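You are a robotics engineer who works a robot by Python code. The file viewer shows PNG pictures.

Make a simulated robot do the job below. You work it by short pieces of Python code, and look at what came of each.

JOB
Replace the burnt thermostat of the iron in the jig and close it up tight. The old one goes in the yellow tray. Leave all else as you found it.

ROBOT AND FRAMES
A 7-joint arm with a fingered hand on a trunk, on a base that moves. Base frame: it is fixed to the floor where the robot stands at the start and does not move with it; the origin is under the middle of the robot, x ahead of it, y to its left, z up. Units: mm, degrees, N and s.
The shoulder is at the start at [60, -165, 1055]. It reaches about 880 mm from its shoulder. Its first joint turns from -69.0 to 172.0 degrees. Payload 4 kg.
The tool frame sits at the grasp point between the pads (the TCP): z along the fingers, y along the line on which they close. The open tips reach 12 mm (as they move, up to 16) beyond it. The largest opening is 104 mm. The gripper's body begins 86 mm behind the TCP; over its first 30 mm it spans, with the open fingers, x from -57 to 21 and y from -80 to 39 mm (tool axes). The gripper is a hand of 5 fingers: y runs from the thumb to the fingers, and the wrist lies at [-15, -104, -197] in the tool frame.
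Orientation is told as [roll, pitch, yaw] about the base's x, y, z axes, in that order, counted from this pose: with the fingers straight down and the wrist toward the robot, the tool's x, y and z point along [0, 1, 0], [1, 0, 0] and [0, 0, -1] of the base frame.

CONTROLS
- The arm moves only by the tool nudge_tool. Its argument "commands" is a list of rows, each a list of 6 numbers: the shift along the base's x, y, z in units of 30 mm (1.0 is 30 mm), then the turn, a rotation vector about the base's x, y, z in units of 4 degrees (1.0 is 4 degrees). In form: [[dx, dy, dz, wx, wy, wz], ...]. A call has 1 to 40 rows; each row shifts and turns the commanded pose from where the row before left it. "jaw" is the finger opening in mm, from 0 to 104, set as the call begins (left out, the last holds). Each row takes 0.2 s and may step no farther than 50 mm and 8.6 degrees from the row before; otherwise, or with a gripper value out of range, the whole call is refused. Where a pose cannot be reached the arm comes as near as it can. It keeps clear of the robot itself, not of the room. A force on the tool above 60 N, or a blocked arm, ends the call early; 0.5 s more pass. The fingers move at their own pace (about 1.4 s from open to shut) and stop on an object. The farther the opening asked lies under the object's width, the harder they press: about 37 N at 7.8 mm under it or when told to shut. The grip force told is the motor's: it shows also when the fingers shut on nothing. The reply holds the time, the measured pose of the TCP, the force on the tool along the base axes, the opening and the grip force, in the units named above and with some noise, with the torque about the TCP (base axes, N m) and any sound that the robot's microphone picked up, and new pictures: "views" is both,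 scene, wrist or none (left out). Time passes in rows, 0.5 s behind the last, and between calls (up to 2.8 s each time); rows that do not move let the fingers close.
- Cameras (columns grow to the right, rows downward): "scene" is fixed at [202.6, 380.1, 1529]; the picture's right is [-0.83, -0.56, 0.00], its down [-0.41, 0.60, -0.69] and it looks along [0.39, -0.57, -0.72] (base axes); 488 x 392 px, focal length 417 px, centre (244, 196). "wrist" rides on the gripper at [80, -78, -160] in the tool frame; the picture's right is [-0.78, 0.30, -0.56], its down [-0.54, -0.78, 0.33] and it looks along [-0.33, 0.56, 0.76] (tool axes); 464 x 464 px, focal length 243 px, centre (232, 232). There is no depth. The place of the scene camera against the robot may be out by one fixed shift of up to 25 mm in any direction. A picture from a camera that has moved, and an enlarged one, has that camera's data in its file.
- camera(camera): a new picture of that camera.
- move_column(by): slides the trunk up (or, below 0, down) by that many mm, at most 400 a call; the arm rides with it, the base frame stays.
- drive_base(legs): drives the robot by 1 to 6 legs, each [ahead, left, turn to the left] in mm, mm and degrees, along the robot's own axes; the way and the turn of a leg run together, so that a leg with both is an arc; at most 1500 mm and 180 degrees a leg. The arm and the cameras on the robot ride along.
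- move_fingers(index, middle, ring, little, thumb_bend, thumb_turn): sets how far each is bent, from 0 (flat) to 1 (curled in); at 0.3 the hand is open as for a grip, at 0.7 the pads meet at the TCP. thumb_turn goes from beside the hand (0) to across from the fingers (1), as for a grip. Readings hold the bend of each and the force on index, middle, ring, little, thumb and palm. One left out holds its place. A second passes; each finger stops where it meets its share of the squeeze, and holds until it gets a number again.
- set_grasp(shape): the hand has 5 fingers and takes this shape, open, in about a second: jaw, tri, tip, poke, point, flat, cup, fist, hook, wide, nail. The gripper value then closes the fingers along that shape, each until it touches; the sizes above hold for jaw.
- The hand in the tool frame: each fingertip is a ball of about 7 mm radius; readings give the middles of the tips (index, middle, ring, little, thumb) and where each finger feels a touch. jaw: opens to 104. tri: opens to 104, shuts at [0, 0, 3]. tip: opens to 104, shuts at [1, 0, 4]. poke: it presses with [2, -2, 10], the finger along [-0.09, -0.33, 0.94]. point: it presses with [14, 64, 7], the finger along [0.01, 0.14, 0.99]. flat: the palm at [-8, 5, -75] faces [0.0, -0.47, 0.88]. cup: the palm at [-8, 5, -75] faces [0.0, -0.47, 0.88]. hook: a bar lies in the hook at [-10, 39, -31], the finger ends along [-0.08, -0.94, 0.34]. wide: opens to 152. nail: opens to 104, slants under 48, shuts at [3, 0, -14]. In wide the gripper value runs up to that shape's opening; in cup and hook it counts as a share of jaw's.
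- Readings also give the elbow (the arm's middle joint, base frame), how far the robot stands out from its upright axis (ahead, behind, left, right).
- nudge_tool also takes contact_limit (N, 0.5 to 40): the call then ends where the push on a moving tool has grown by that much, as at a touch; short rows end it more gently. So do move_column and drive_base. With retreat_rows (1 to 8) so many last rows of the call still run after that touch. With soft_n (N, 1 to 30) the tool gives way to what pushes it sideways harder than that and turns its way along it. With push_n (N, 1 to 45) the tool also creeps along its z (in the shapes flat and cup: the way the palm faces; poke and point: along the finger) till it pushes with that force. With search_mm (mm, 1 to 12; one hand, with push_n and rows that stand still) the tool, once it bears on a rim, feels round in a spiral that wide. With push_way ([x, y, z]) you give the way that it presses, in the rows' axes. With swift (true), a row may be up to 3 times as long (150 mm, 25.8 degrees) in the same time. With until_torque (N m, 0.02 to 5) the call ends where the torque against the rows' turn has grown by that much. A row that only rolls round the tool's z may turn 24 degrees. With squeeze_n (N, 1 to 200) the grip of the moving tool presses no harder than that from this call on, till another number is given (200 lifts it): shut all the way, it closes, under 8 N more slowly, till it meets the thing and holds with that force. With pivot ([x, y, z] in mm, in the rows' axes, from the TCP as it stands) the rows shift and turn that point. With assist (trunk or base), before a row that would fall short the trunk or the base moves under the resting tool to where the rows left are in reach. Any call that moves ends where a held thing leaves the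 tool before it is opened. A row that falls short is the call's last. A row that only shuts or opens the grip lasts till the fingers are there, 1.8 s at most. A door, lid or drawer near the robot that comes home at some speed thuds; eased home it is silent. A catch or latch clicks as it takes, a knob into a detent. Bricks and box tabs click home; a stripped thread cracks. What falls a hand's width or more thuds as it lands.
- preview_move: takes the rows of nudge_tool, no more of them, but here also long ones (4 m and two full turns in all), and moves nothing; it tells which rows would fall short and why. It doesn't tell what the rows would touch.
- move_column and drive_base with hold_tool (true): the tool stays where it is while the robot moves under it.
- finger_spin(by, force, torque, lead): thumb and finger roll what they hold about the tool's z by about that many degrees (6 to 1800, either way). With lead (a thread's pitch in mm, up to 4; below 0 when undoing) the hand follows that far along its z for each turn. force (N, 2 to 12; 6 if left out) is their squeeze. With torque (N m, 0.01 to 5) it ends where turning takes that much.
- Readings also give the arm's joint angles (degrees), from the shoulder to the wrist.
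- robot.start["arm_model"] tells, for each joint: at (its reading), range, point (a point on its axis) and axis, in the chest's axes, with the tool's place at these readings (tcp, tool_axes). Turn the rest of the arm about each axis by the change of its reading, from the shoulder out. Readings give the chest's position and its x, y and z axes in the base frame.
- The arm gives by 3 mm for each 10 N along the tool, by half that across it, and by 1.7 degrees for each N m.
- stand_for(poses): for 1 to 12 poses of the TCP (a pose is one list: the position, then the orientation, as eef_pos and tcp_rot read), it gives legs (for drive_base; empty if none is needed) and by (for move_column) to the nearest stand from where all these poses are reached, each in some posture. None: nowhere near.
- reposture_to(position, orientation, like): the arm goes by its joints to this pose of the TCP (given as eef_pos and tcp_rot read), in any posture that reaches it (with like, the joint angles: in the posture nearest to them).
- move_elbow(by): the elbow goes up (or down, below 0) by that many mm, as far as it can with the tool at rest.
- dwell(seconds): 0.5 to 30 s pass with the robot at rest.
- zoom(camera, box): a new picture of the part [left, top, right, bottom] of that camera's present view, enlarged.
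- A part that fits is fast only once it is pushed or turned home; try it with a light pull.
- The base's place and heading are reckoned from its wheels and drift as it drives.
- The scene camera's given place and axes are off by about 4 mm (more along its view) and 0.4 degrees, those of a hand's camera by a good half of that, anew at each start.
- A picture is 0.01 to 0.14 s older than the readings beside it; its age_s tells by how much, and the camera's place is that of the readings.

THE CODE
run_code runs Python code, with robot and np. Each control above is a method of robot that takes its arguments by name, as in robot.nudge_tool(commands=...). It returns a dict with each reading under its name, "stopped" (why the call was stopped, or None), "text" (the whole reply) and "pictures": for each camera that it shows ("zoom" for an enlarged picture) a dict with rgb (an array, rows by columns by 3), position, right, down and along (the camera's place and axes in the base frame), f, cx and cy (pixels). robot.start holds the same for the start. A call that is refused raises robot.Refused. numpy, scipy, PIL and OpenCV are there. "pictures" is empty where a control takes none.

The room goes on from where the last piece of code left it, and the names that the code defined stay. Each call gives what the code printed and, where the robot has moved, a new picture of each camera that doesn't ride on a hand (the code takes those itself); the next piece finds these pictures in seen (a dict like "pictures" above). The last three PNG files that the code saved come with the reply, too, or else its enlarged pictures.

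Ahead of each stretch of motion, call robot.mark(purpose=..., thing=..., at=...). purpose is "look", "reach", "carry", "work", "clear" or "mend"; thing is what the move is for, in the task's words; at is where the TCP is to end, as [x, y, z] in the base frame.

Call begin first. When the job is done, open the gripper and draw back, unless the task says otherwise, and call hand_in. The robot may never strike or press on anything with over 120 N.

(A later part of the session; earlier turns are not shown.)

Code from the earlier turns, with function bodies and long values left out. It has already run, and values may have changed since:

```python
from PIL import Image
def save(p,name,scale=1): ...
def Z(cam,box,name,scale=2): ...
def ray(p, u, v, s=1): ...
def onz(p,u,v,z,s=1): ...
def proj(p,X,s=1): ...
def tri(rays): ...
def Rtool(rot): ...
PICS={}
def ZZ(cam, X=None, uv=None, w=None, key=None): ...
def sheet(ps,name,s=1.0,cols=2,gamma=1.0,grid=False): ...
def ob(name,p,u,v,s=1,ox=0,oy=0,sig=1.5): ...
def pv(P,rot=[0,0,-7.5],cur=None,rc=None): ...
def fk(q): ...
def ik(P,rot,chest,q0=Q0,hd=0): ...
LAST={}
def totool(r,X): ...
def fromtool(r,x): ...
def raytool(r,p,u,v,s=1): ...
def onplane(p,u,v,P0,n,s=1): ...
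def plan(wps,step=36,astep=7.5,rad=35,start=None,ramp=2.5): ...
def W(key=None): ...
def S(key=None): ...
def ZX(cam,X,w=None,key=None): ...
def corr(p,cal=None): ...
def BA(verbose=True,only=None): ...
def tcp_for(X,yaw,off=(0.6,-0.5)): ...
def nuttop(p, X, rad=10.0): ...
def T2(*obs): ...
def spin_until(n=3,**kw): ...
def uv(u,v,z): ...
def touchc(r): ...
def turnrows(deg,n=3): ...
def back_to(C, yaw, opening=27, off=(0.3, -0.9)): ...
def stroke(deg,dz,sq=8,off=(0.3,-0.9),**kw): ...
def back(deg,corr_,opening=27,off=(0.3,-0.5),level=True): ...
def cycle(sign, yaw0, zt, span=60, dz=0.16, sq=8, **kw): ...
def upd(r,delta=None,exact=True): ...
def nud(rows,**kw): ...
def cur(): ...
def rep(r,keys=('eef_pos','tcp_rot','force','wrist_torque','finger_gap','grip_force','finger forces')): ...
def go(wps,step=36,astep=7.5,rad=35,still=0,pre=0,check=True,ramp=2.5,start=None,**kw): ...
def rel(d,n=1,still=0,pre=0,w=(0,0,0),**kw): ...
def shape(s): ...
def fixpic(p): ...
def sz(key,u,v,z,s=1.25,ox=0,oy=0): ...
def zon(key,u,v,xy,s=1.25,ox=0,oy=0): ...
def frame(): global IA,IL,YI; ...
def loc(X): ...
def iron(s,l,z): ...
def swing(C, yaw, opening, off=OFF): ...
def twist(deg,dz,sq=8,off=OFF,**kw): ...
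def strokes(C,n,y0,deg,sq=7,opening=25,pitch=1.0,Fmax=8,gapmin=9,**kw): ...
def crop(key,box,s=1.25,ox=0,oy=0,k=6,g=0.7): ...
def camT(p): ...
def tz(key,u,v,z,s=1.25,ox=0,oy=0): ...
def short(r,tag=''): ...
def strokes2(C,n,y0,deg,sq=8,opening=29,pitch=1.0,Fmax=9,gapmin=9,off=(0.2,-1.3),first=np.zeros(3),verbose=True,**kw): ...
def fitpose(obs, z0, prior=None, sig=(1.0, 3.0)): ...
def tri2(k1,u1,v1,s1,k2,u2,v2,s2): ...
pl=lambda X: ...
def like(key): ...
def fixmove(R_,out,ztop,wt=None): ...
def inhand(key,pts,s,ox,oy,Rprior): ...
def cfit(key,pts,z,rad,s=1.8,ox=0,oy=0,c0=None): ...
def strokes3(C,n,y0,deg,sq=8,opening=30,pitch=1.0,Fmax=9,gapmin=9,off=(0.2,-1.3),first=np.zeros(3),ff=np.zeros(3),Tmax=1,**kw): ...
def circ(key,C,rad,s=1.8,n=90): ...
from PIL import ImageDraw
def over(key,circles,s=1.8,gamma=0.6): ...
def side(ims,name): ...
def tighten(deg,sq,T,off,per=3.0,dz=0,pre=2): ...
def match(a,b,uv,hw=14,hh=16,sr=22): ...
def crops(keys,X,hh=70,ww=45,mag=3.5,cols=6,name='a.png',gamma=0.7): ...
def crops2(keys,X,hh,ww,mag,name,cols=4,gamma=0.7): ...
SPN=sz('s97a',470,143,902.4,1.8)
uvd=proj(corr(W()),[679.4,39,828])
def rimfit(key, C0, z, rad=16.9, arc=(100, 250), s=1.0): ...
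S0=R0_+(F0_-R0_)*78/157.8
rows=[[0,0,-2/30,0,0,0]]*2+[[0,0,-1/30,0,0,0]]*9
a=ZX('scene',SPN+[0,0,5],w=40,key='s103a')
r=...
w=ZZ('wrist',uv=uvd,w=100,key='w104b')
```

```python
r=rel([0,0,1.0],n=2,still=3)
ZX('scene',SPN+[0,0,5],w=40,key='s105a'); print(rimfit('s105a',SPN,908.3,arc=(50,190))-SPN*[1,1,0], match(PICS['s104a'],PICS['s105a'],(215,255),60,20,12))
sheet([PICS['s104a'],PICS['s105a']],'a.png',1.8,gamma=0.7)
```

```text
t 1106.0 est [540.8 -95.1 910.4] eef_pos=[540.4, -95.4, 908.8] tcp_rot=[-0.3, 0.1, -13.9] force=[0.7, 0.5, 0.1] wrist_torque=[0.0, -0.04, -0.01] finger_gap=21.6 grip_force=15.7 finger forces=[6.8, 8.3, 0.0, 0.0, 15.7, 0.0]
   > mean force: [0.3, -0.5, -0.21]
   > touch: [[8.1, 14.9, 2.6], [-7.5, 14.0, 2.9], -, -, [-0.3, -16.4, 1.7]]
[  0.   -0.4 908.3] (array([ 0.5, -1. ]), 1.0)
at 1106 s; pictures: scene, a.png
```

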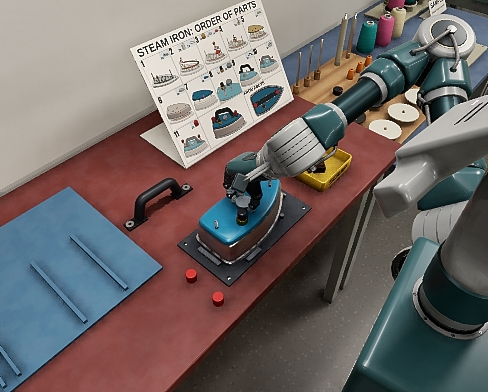

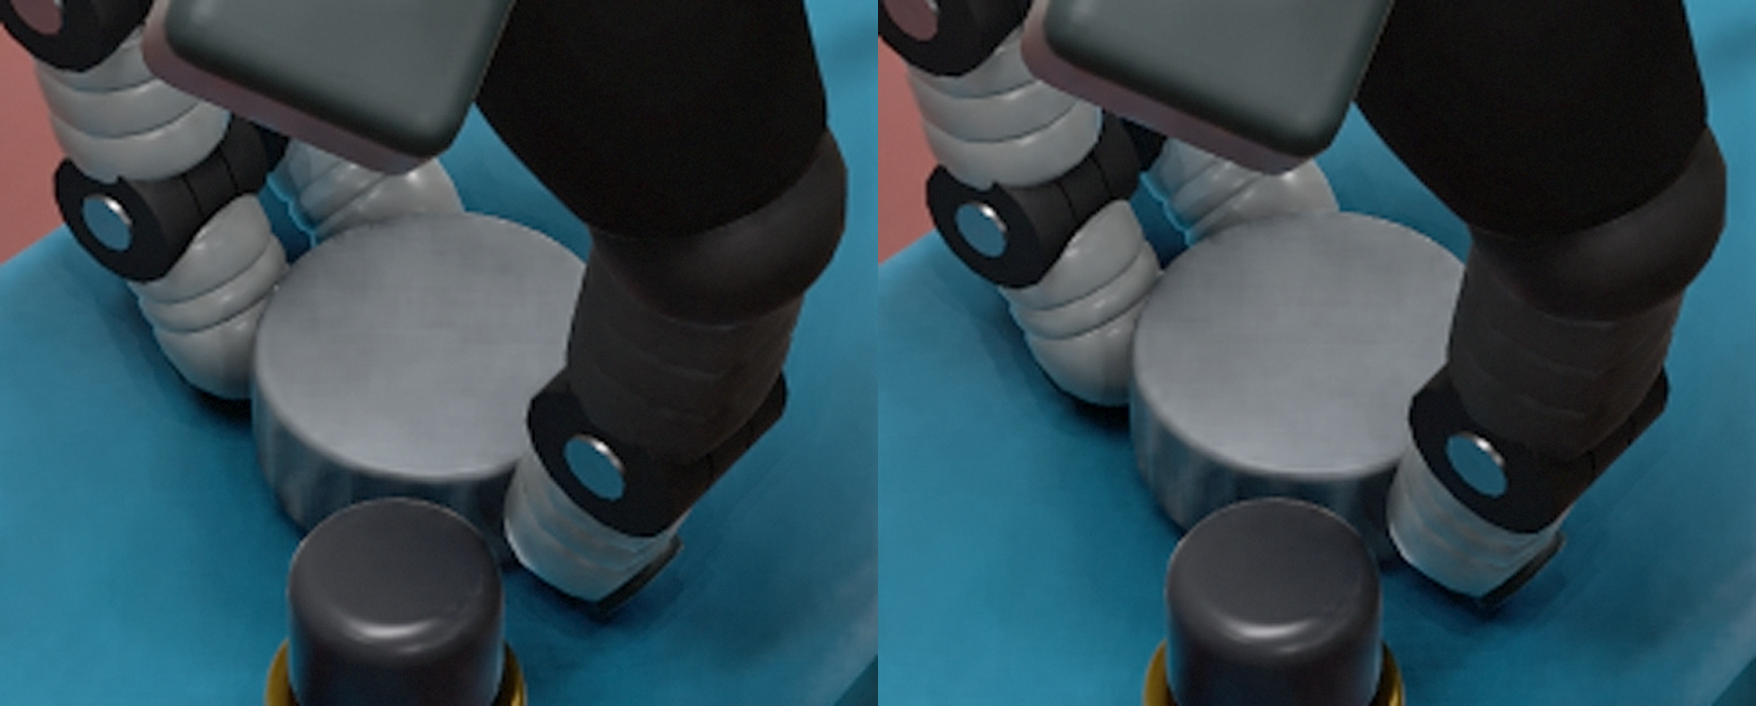

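```python
r=rel([0,0,1.3],n=1,still=3)
ZX('scene',SPN+[0,0,5],w=40,key='s106a'); print(rimfit('s106a',SPN,908.3,arc=(50,190))-SPN*[1,1,0],'dial', match(PICS['s104a'],PICS['s106a'],(215,255),60,20,12),'cam',match(PICS['s104a'],PICS['s106a'],(170,50),60,30,15))
sheet([PICS['s104a'],PICS['s106a']],'a.png',1.8,gamma=0.7)
```

```text
t 1106.9 est [540.6 -95.2 911.6] eef_pos=[540.1, -95.2, 911.3] tcp_rot=[-0.2, 0.1, -14.0] force=[-0.5, -0.8, -0.4] wrist_torque=[-0.04, 0.0, 0.0] finger_gap=21.6 grip_force=15.6 finger forces=[6.8, 8.4, 0.0, 0.0, 15.8, 0.0]
   > mean force: [-0.02, 0.07, -0.25]
   > touch: [[7.3, 13.7, 2.5], [-7.8, 13.9, 3.0], -, -, [0.0, -17.7, 1.7]]
[  1.8  -2.2 908.3] dial (array([ -2.2, -12. ]), 0.99) cam (array([ -3.5, -15. ]), 0.95)
at 1107 s; pictures: scene, a.png
```

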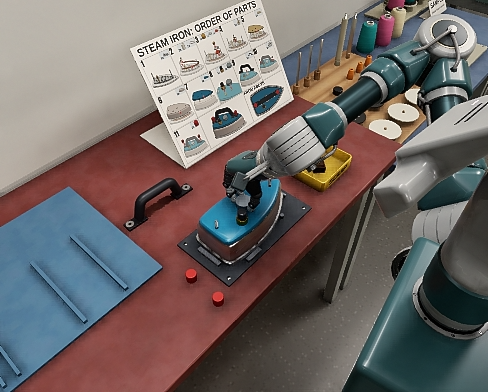

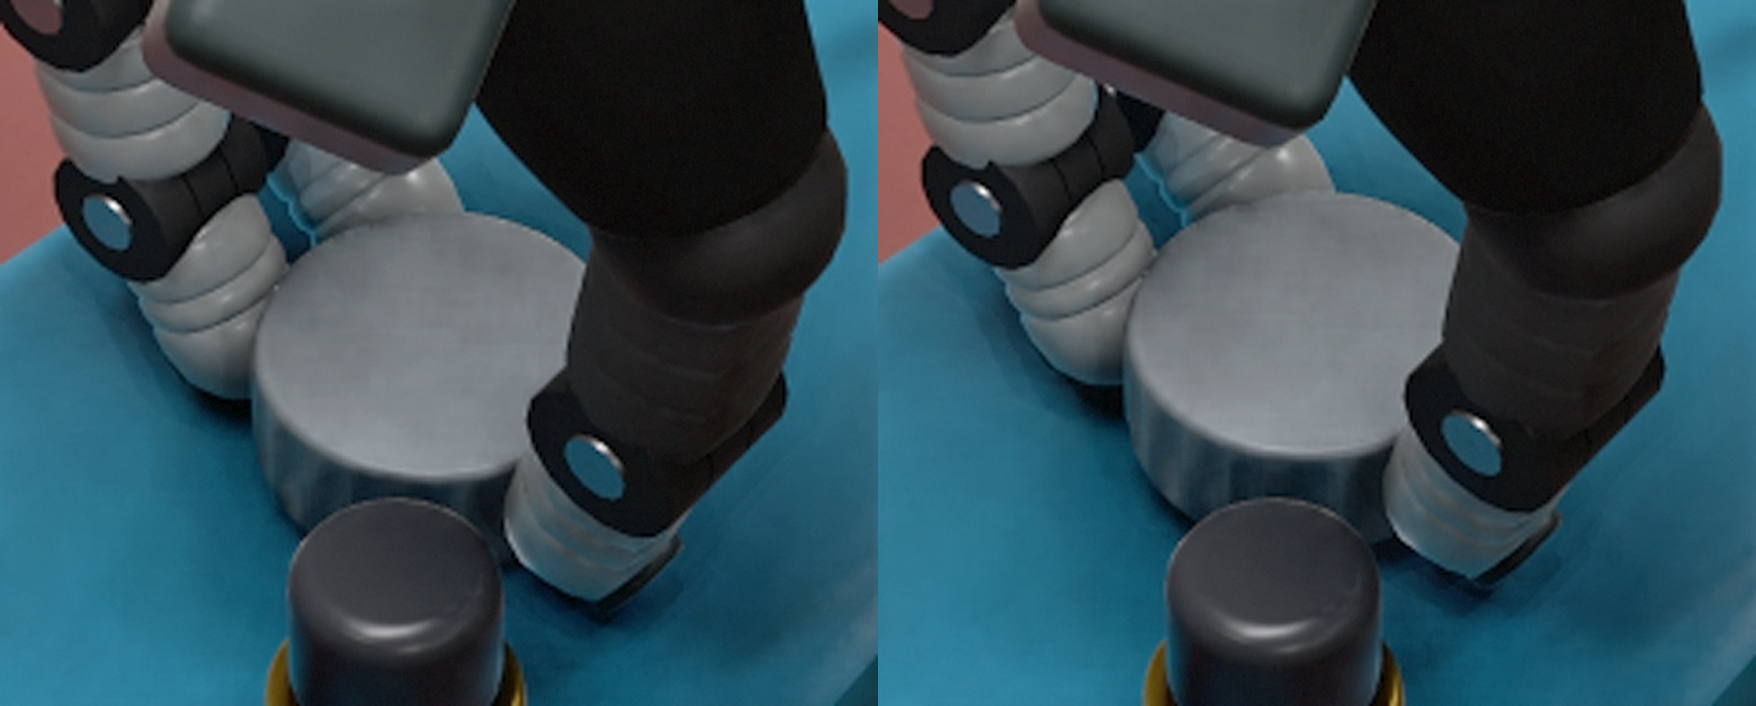

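```python
ks=['s0b','s2b','s21a','s21c','s22a','s23a','s24a','s25a','s26a','s27a','s28a','s29a','s29b','s30a']
ks=[k for k in ks if k in PICS]
ims=[]
for k in ks:
    p=PICS[k]; u=proj(corr(p),iron(50,-5,905)); sc=p['f']/417/6
    a=((p['rgb']/255.)**0.7*255).astype('uint8')
    im=Image.fromarray(a).transform((440,380),Image.EXTENT,(u[0]-125,u[1]-100,u[0]+95,u[1]+90),Image.BICUBIC)
    ImageDraw.Draw(im).text((4,4),k,fill='white'); ims.append(im)
cols=4; o=Image.new('RGB',(440*cols,380*((len(ims)+cols-1)//cols)))
for i,im in enumerate(ims): o.paste(im,((i%cols)*440,(i//cols)*380))
o.save('a.png')
```

```text
at 1107 s; pictures: a.png
```

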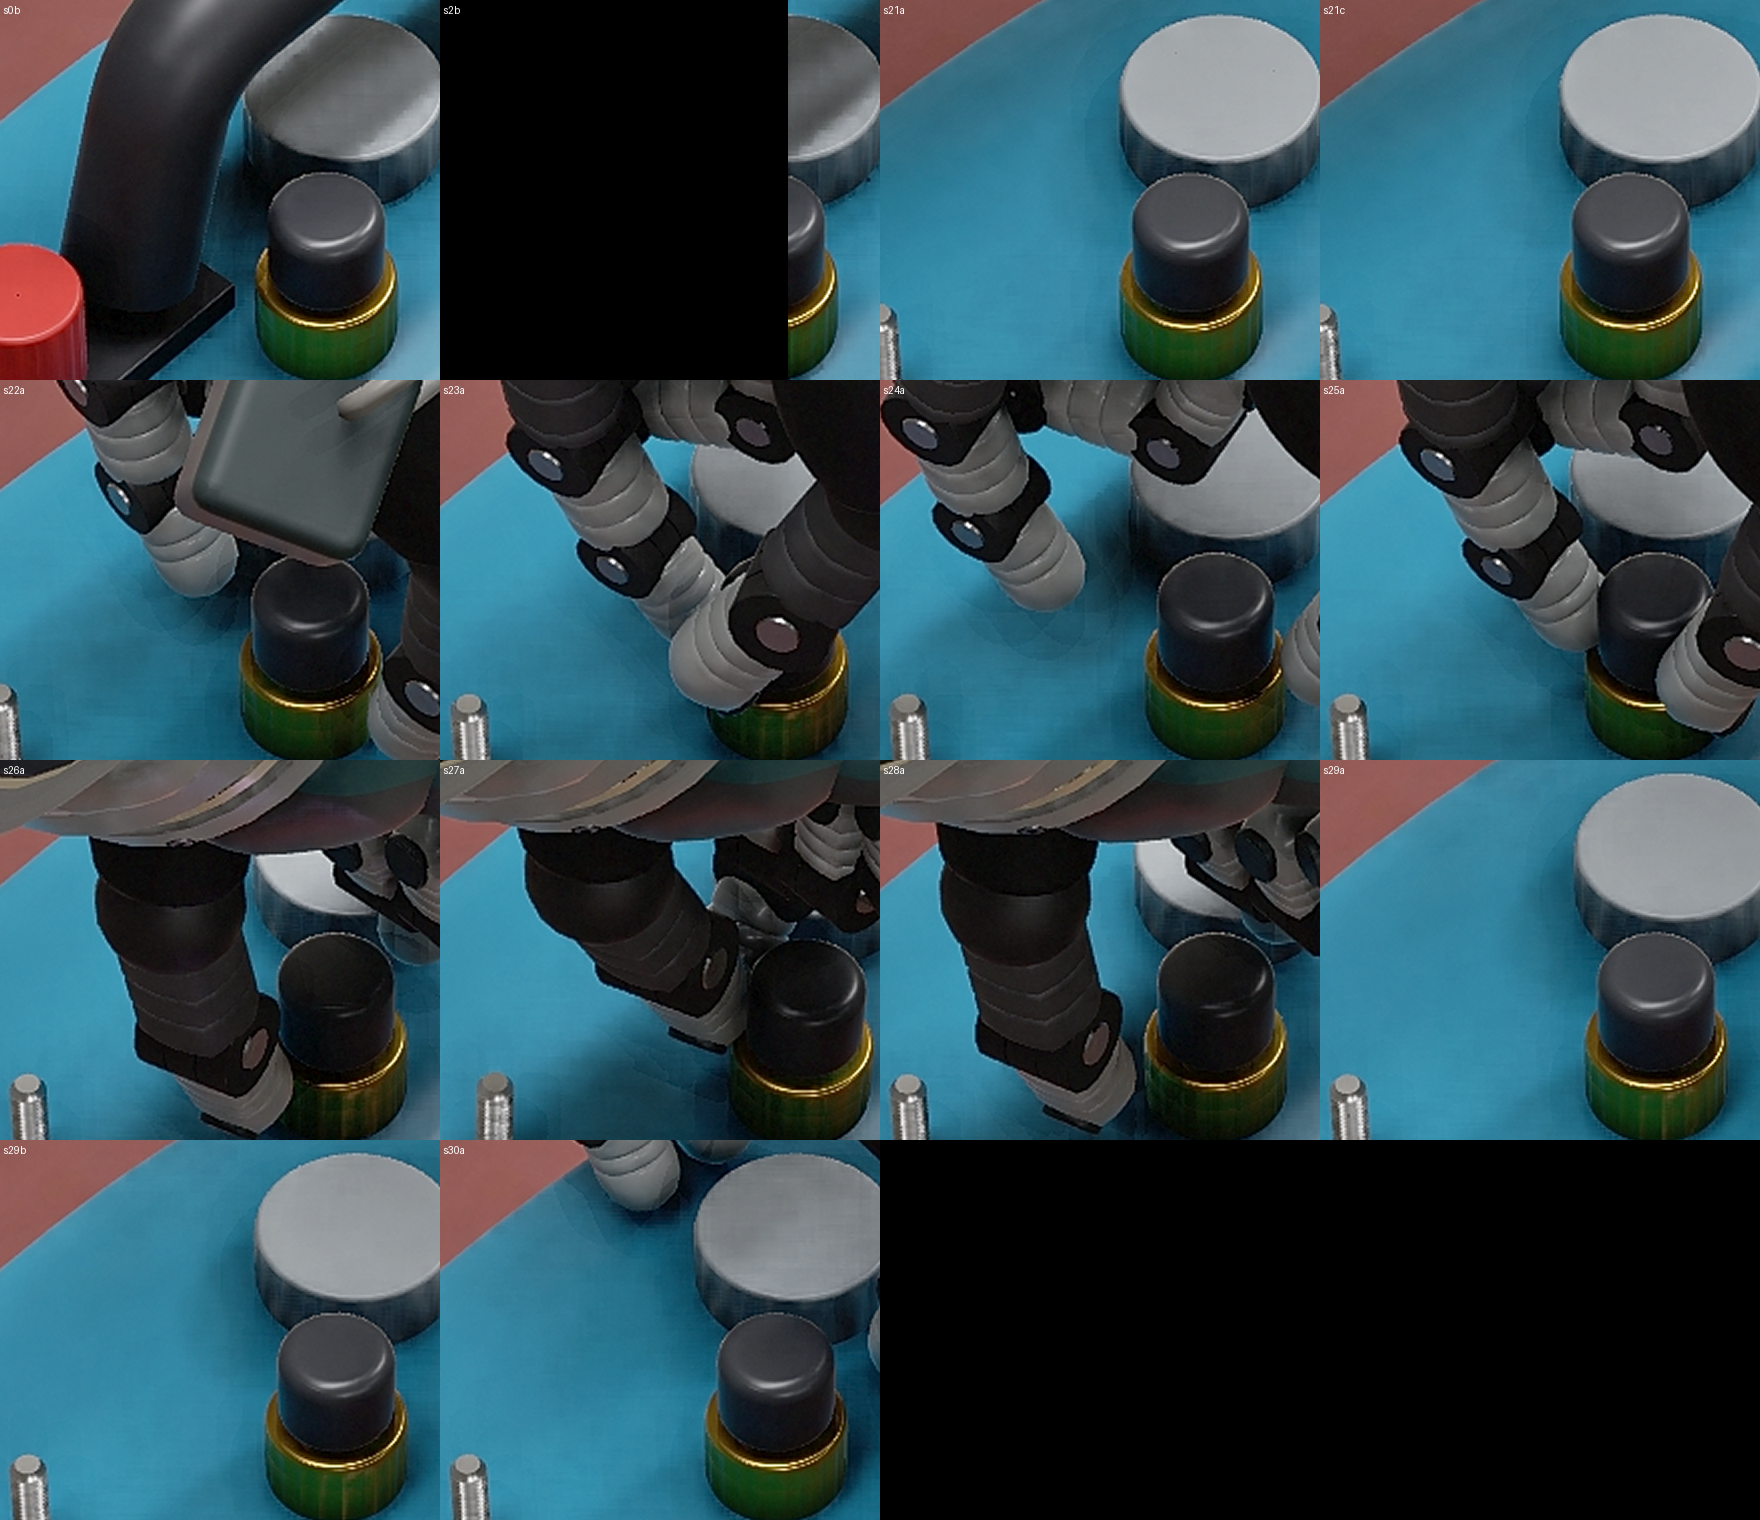

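```python
ks=['s21a','s21c','s22a','s23a','s24a','s25a','s26a','s28a','s29a','s29b','s30a','s32b','s34a','s37a','s39a','s40a','s97c']
crops2(ks,iron(-10,-36,885),40,48,3.0,'a.png',cols=6)
crops2(ks,iron(-10,36,885),40,48,3.0,'b.png',cols=6)
```

```text
at 1107 s; pictures: a.png, b.png
```

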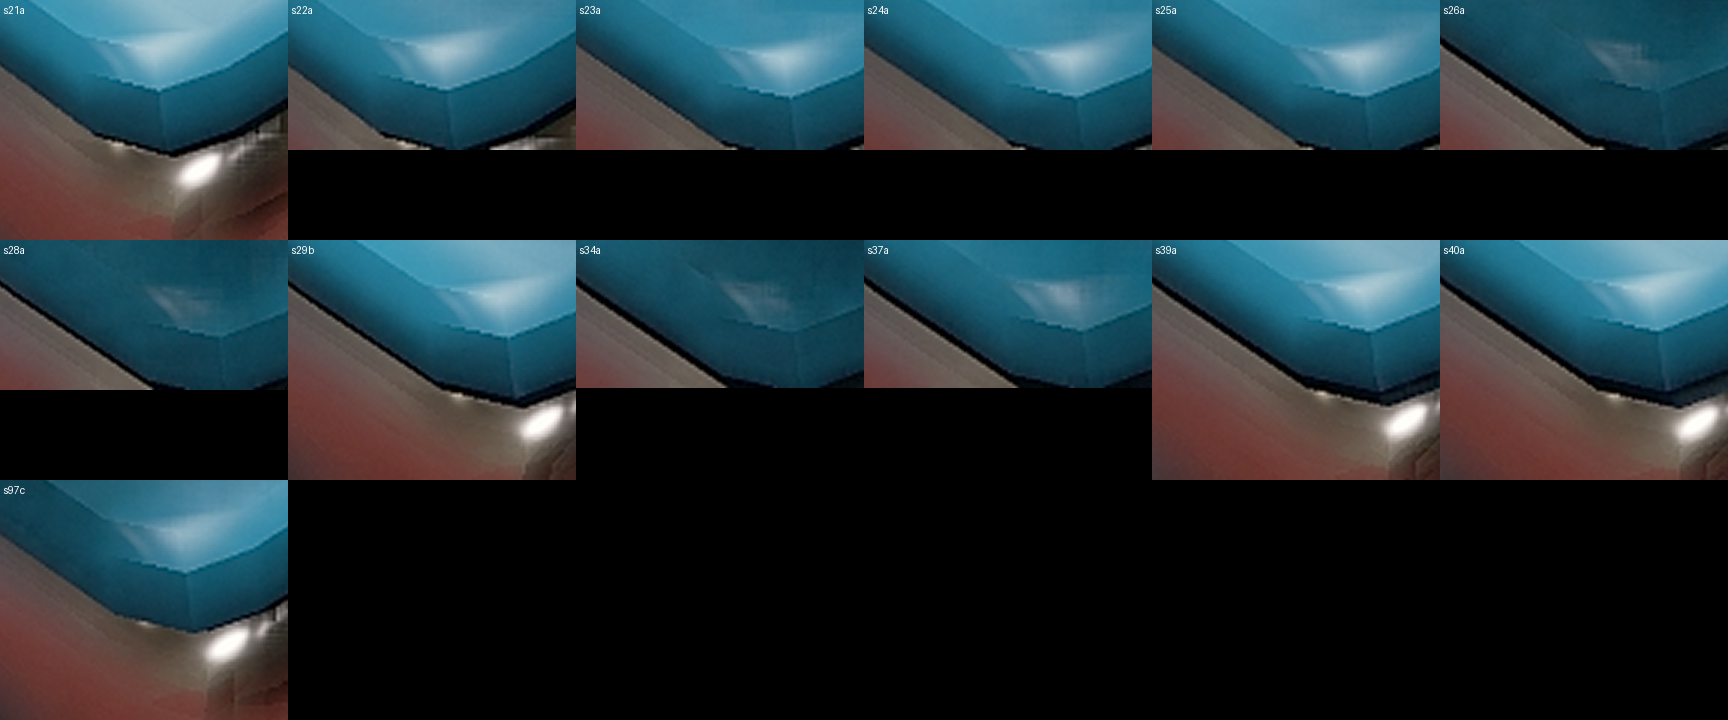

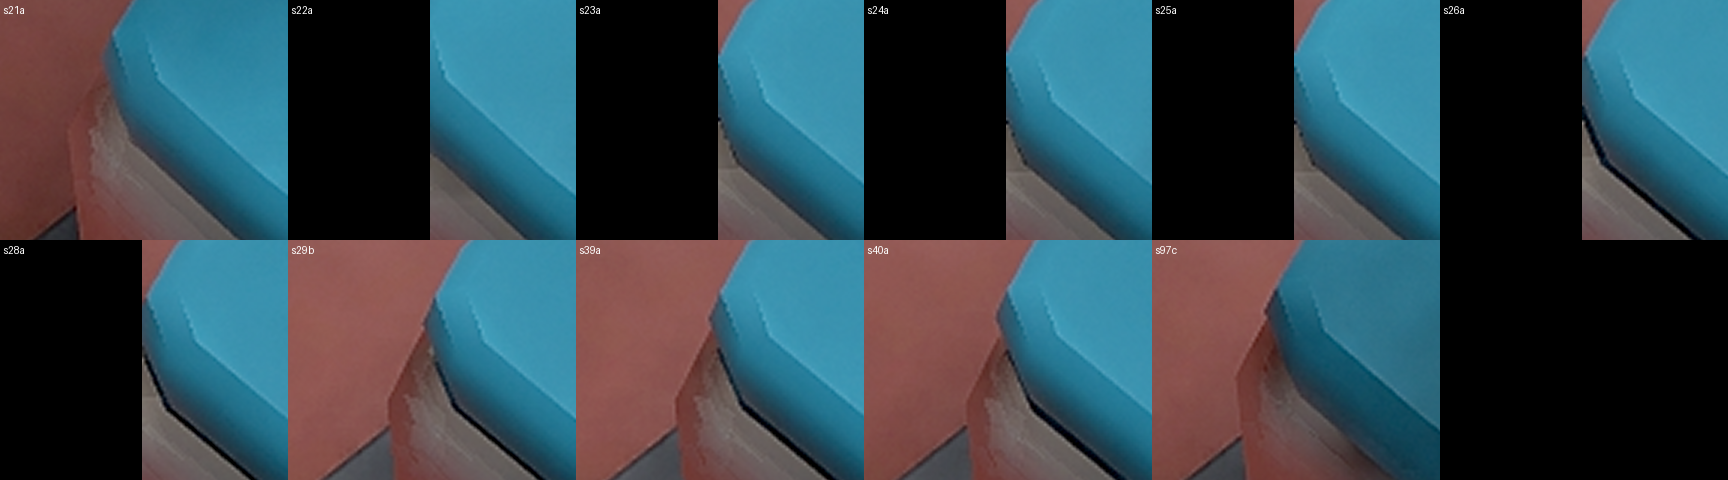

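```python
ks=[k for k in PICS if k[0]=='s' and k[1:].rstrip('abcde').isdigit() and 32<=int(k[1:].rstrip('abcde'))<=62]+['s71a','s77a','s83a','s88b','s97a']
ims=[]
for k in ks:
    p=PICS[k]; q=corr(p); u=proj(q,iron(62,-13,895)+[-2,0,0]); sc=p['f']/417/6; us=proj(q,iron(78,0,902))
    if not(10<us[0]<478 and 10<us[1]<380) or sc<0.55: continue
    a=((p['rgb']/255.)**0.7*255).astype('uint8')
    im=Image.fromarray(a).transform((200,400),Image.EXTENT,(u[0]-33*sc,u[1]-72*sc,u[0]+33*sc,u[1]+60*sc),Image.BICUBIC)
    ImageDraw.Draw(im).text((4,4),k,fill='white'); ims.append(im)
cols=9; o=Image.new('RGB',(200*cols,400*((len(ims)+cols-1)//cols)))
for i,im in enumerate(ims): o.paste(im,((i%cols)*200,(i//cols)*400))
o.save('a.png'); print(len(ims))
```

```text
38
at 1107 s; pictures: a.png
```

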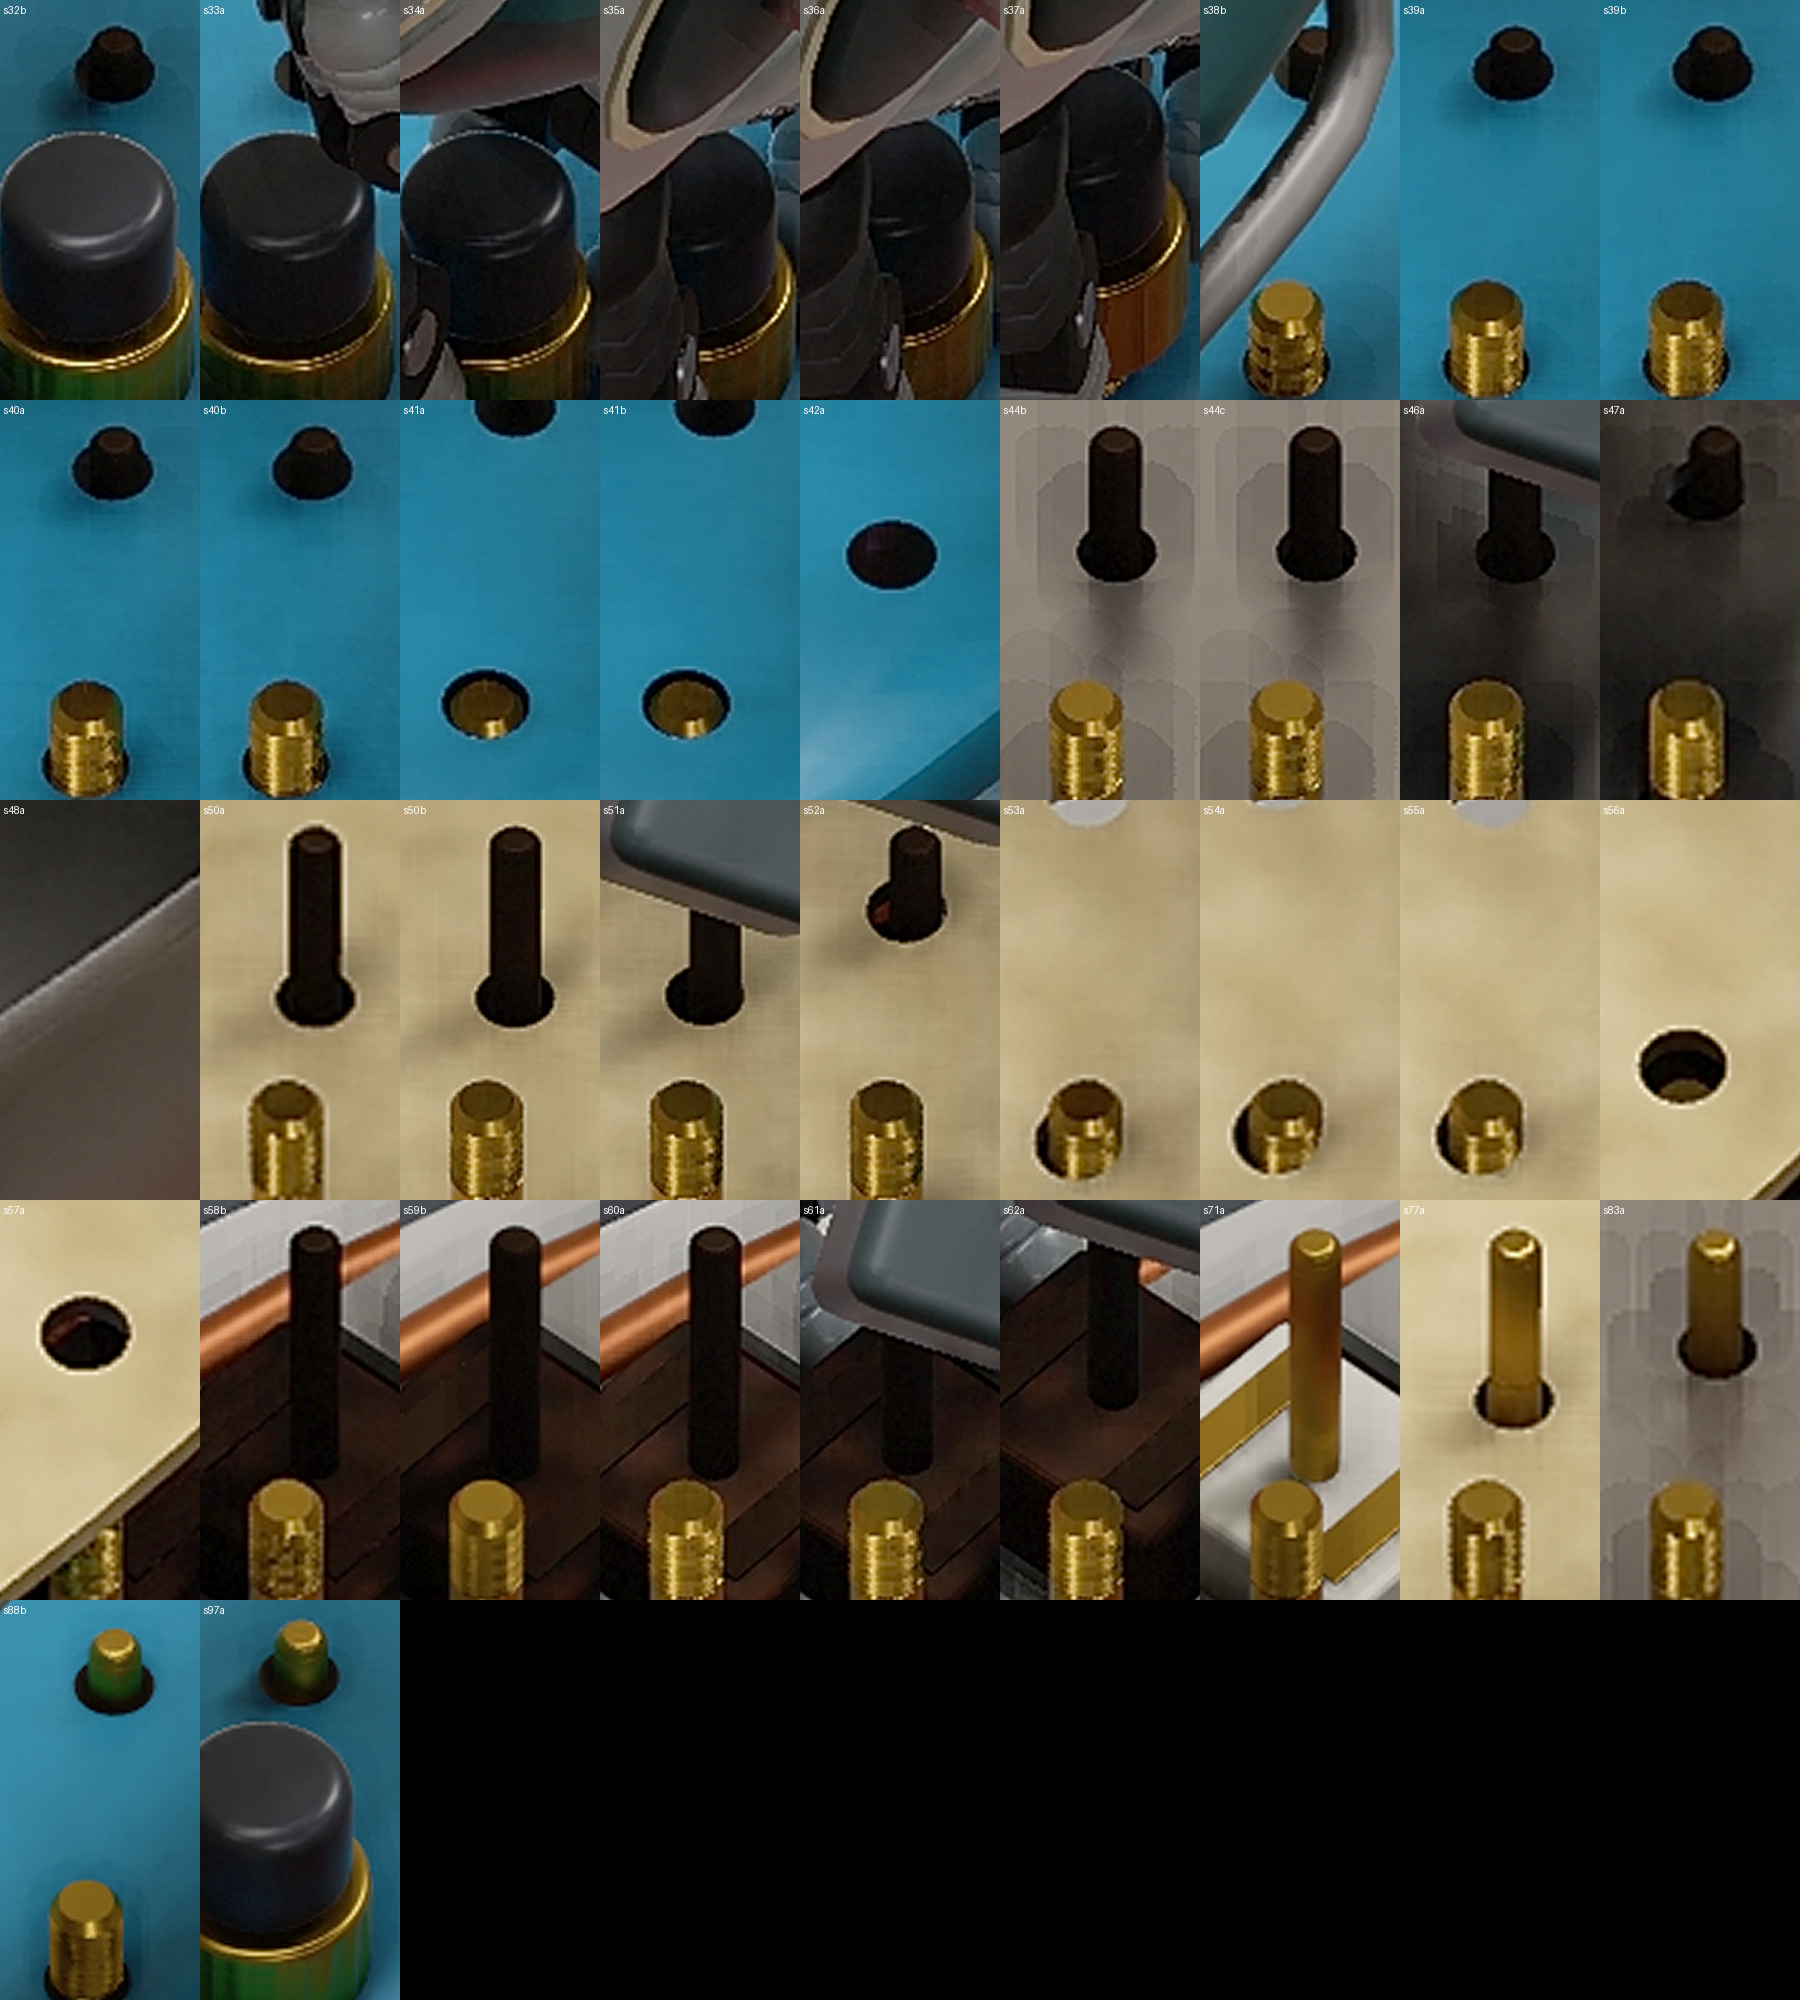

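```python
for z in (919,):
    C=cfit('s98a',[(247,272),(262,210),(300,165),(360,133),(435,123),(510,137),(570,170),(275,335),(330,372),(410,390),(490,383)],z,None,c0=SPN); print(C)
    ims=[over('s98a',[([C[0],C[1],z],16.9,'red'),([C[0],C[1],z-h],17,'yellow')]) for h in (12,13)]
side(ims,'a.png')
Cn=rimfit('s104a',SPN,908.3,arc=(50,190)); Co=rimfit('s29b',S0,908.3,arc=(0,180)); print(Cn,Co,S0)
side([over('s104a',[(Cn,16.9,'red'),(Cn-[0,0,12.5],17,'yellow')]),over('s29b',[(Co,16.9,'red'),(Co-[0,0,12.5],17,'yellow')])],'b.png')
```

```text
[542.8 -96.7  16.8]
[541.4 -96.5 908.3] [539.2 -96.4 908.3] [539.6 -96.4 915.5]
at 1107 s; pictures: a.png, b.png
```

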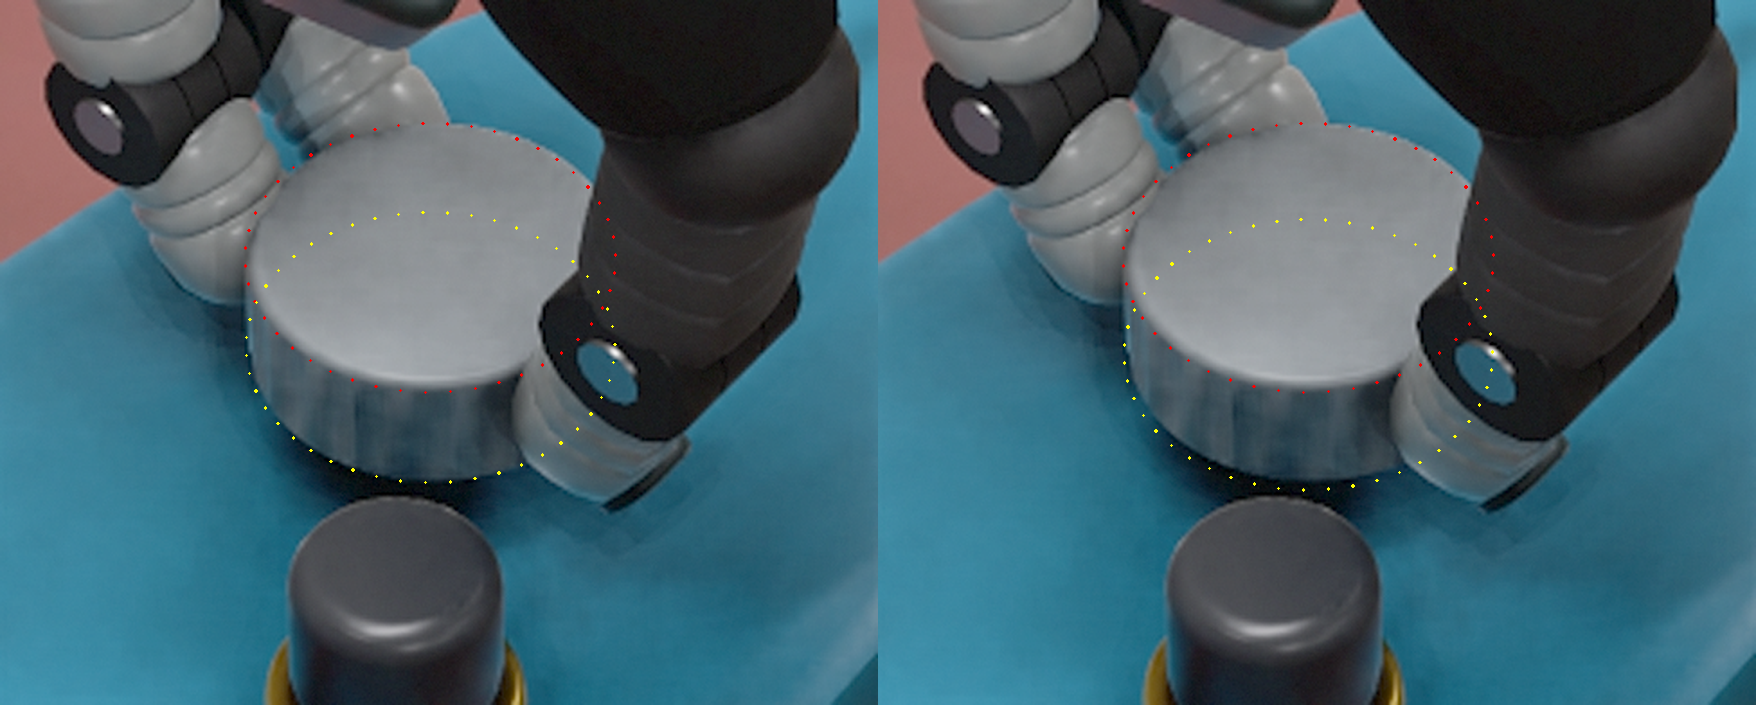

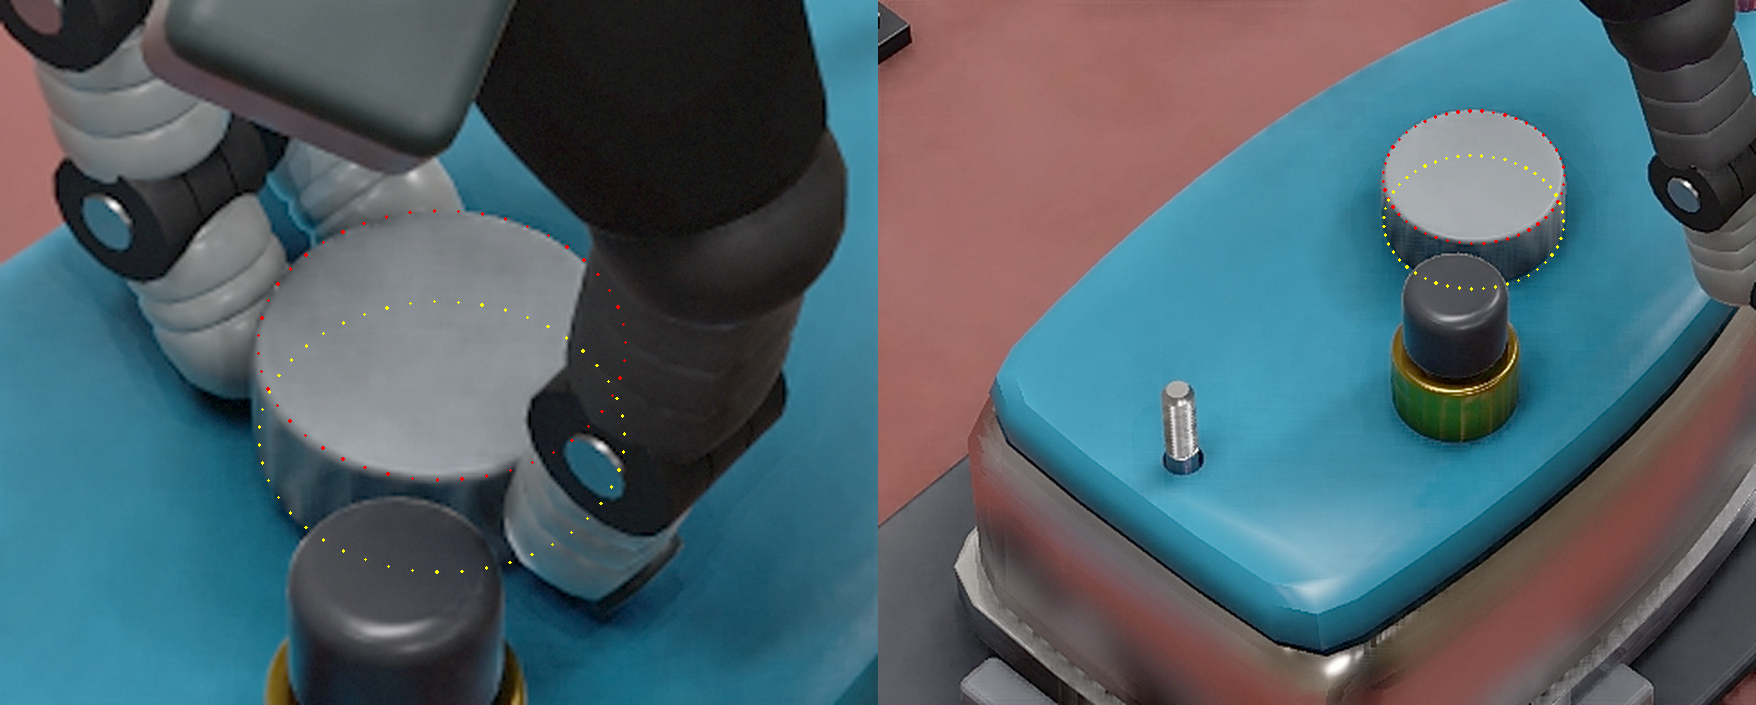

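```python
r=rel([0.6,-0.6,8],n=2,jaw=0,squeeze_n=40)
rows=[[0,0,-3/30,0,0,0]]*3+[[0,0,-1.5/30,0,0,0]]*3
r=rep(nud(rows,contact_limit=3))
r=rep(nud([[0]*6]*8,push_n=30))
ZX('scene',SPN+[0,0,5],w=40,key='s107a'); print(rimfit('s107a',SPN,908.3,arc=(50,190))-SPN*[1,1,0])
r=rep(nud([[0]*6]*9,push_n=1,jaw=0,squeeze_n=16))
ZX('scene',SPN+[0,0,5],w=40,key='s107b')
r=rel([0,0,2.4],n=3,still=3)
ZX('scene',SPN+[0,0,5],w=40,key='s107c'); print('dial', match(PICS['s107b'],PICS['s107c'],(215,255),60,20,16),'cam',match(PICS['s107b'],PICS['s107c'],(170,50),60,30,18))
sheet([PICS['s107a'],PICS['s107c']],'a.png',1.8,gamma=0.7)
```

```text
t 1107.8 est [540.9 -95.7 919.3] eef_pos=[540.1, -95.6, 918.4] tcp_rot=[-0.2, 0.1, -14.0] force=[-0.1, 0.6, 0.4] wrist_torque=[-0.03, -0.01, 0.0] finger_gap=18.5 grip_force=37.8 finger forces=[29.8, 27.7, 0.0, 0.0, 31.3, 0.0]
   > touch: [[7.0, 19.0, 3.8], [-12.9, 15.0, 4.1], -, -, [1.4, -11.1, 1.0]]
t 1109.2 est [540.7 -95.2 913.3] eef_pos=[540.7, -95.2, 913.3] tcp_rot=[-0.2, 0.1, -13.9] force=[0.6, 0.1, 0.5] wrist_torque=[0.01, -0.03, -0.02] finger_gap=17.4 grip_force=31.5 finger forces=[18.8, 19.8, 0.0, 0.0, 29.0, 0.0]
   > touch: [[14.1, 15.2, 2.7], [-6.6, 15.6, 4.5], -, -, [-0.1, -12.5, 2.1]]
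   > stopped in row 4: the force on the tool changed by as much as was asked; the commanded pose now lies on the row's line, as far along as the tool got
t 1111.0 est [542.2 -97.2 907. ] eef_pos=[542.2, -97.2, 907.0] tcp_rot=[0.5, -1.5, -14.0] force=[0.0, -3.0, 30.2] wrist_torque=[0.09, -0.24, 0.04] finger_gap=17.9 grip_force=36.5 finger forces=[50.5, 43.5, 0.1, 0.0, 40.9, 0.0]
   > mean force: [-0.1, 0.47, 21.85]
   > touch: [[9.0, 18.9, 6.4], [-7.3, 12.9, 2.2], -, -, [5.7, -12.7, 1.8]]
[  0.2  -2.8 908.3]
t 1113.0 est [540.9 -95.5 909.8] eef_pos=[540.9, -95.5, 909.8] tcp_rot=[-0.2, 0.3, -14.0] force=[-0.5, 0.6, 0.1] wrist_torque=[0.02, 0.0, 0.0] finger_gap=20.4 grip_force=10.5 finger forces=[11.6, 12.7, 0.1, 0.1, 10.8, 0.0]
   > mean force: [0.72, -0.3, 4.89]
   > touch: [[9.2, 17.1, 5.3], [-7.5, 14.2, 2.1], -, -, [0.6, -13.9, 2.5]]
t 1114.3 est [541.3 -95.7 912.4] eef_pos=[541.6, -95.8, 912.6] tcp_rot=[-0.1, 0.2, -14.0] force=[-0.4, 0.0, 0.2] wrist_torque=[-0.02, 0.01, 0.01] finger_gap=20.3 grip_force=10.8 finger forces=[10.2, 12.1, 0.1, 0.0, 10.0, 0.1]
   > mean force: [-0.25, 0.14, -0.42]
   > touch: [[9.8, 16.5, 4.6], [-6.8, 14.2, 4.1], -, -, [0.9, -14.4, 2.5]]
dial (array([-1.2, -5.8]), 0.99) cam (array([-3.2, -7. ]), 0.96)
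at 1114 s; pictures: scene, a.png
```

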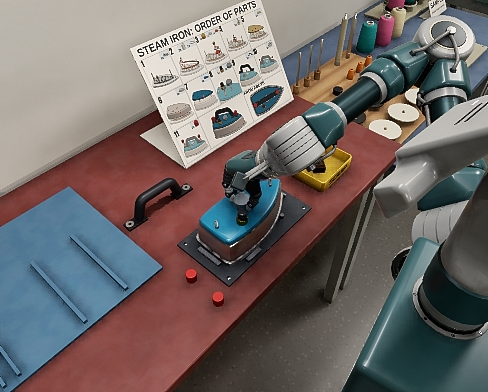

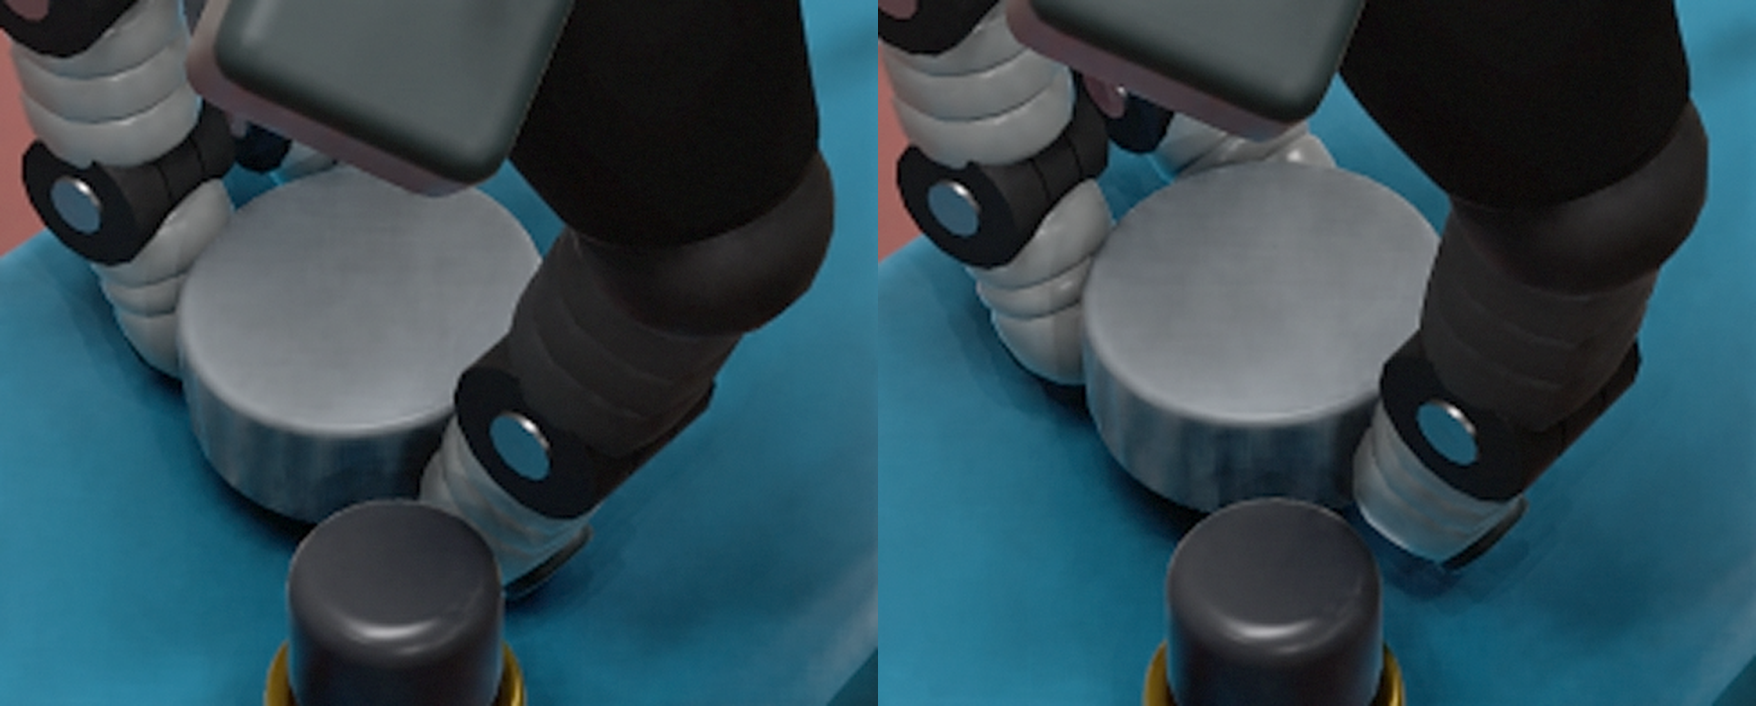

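```python
w=ZZ('wrist',uv=uvd,w=100,key='w108b'); a=ZX('scene',SPN+[0,0,5],w=40,key='s108a')
sheet([a,w],'a.png',1.8,gamma=0.7); print(LAST['r']['fingertips'])
```

```text
[[11.9, 19.1, 4.6], [-10.2, 16.3, 3.7], [-24.9, -4.6, -66.7], [-36.9, -6.1, -70.9], [2.6, -19.4, 3.1]]
at 1114 s; pictures: a.png
```

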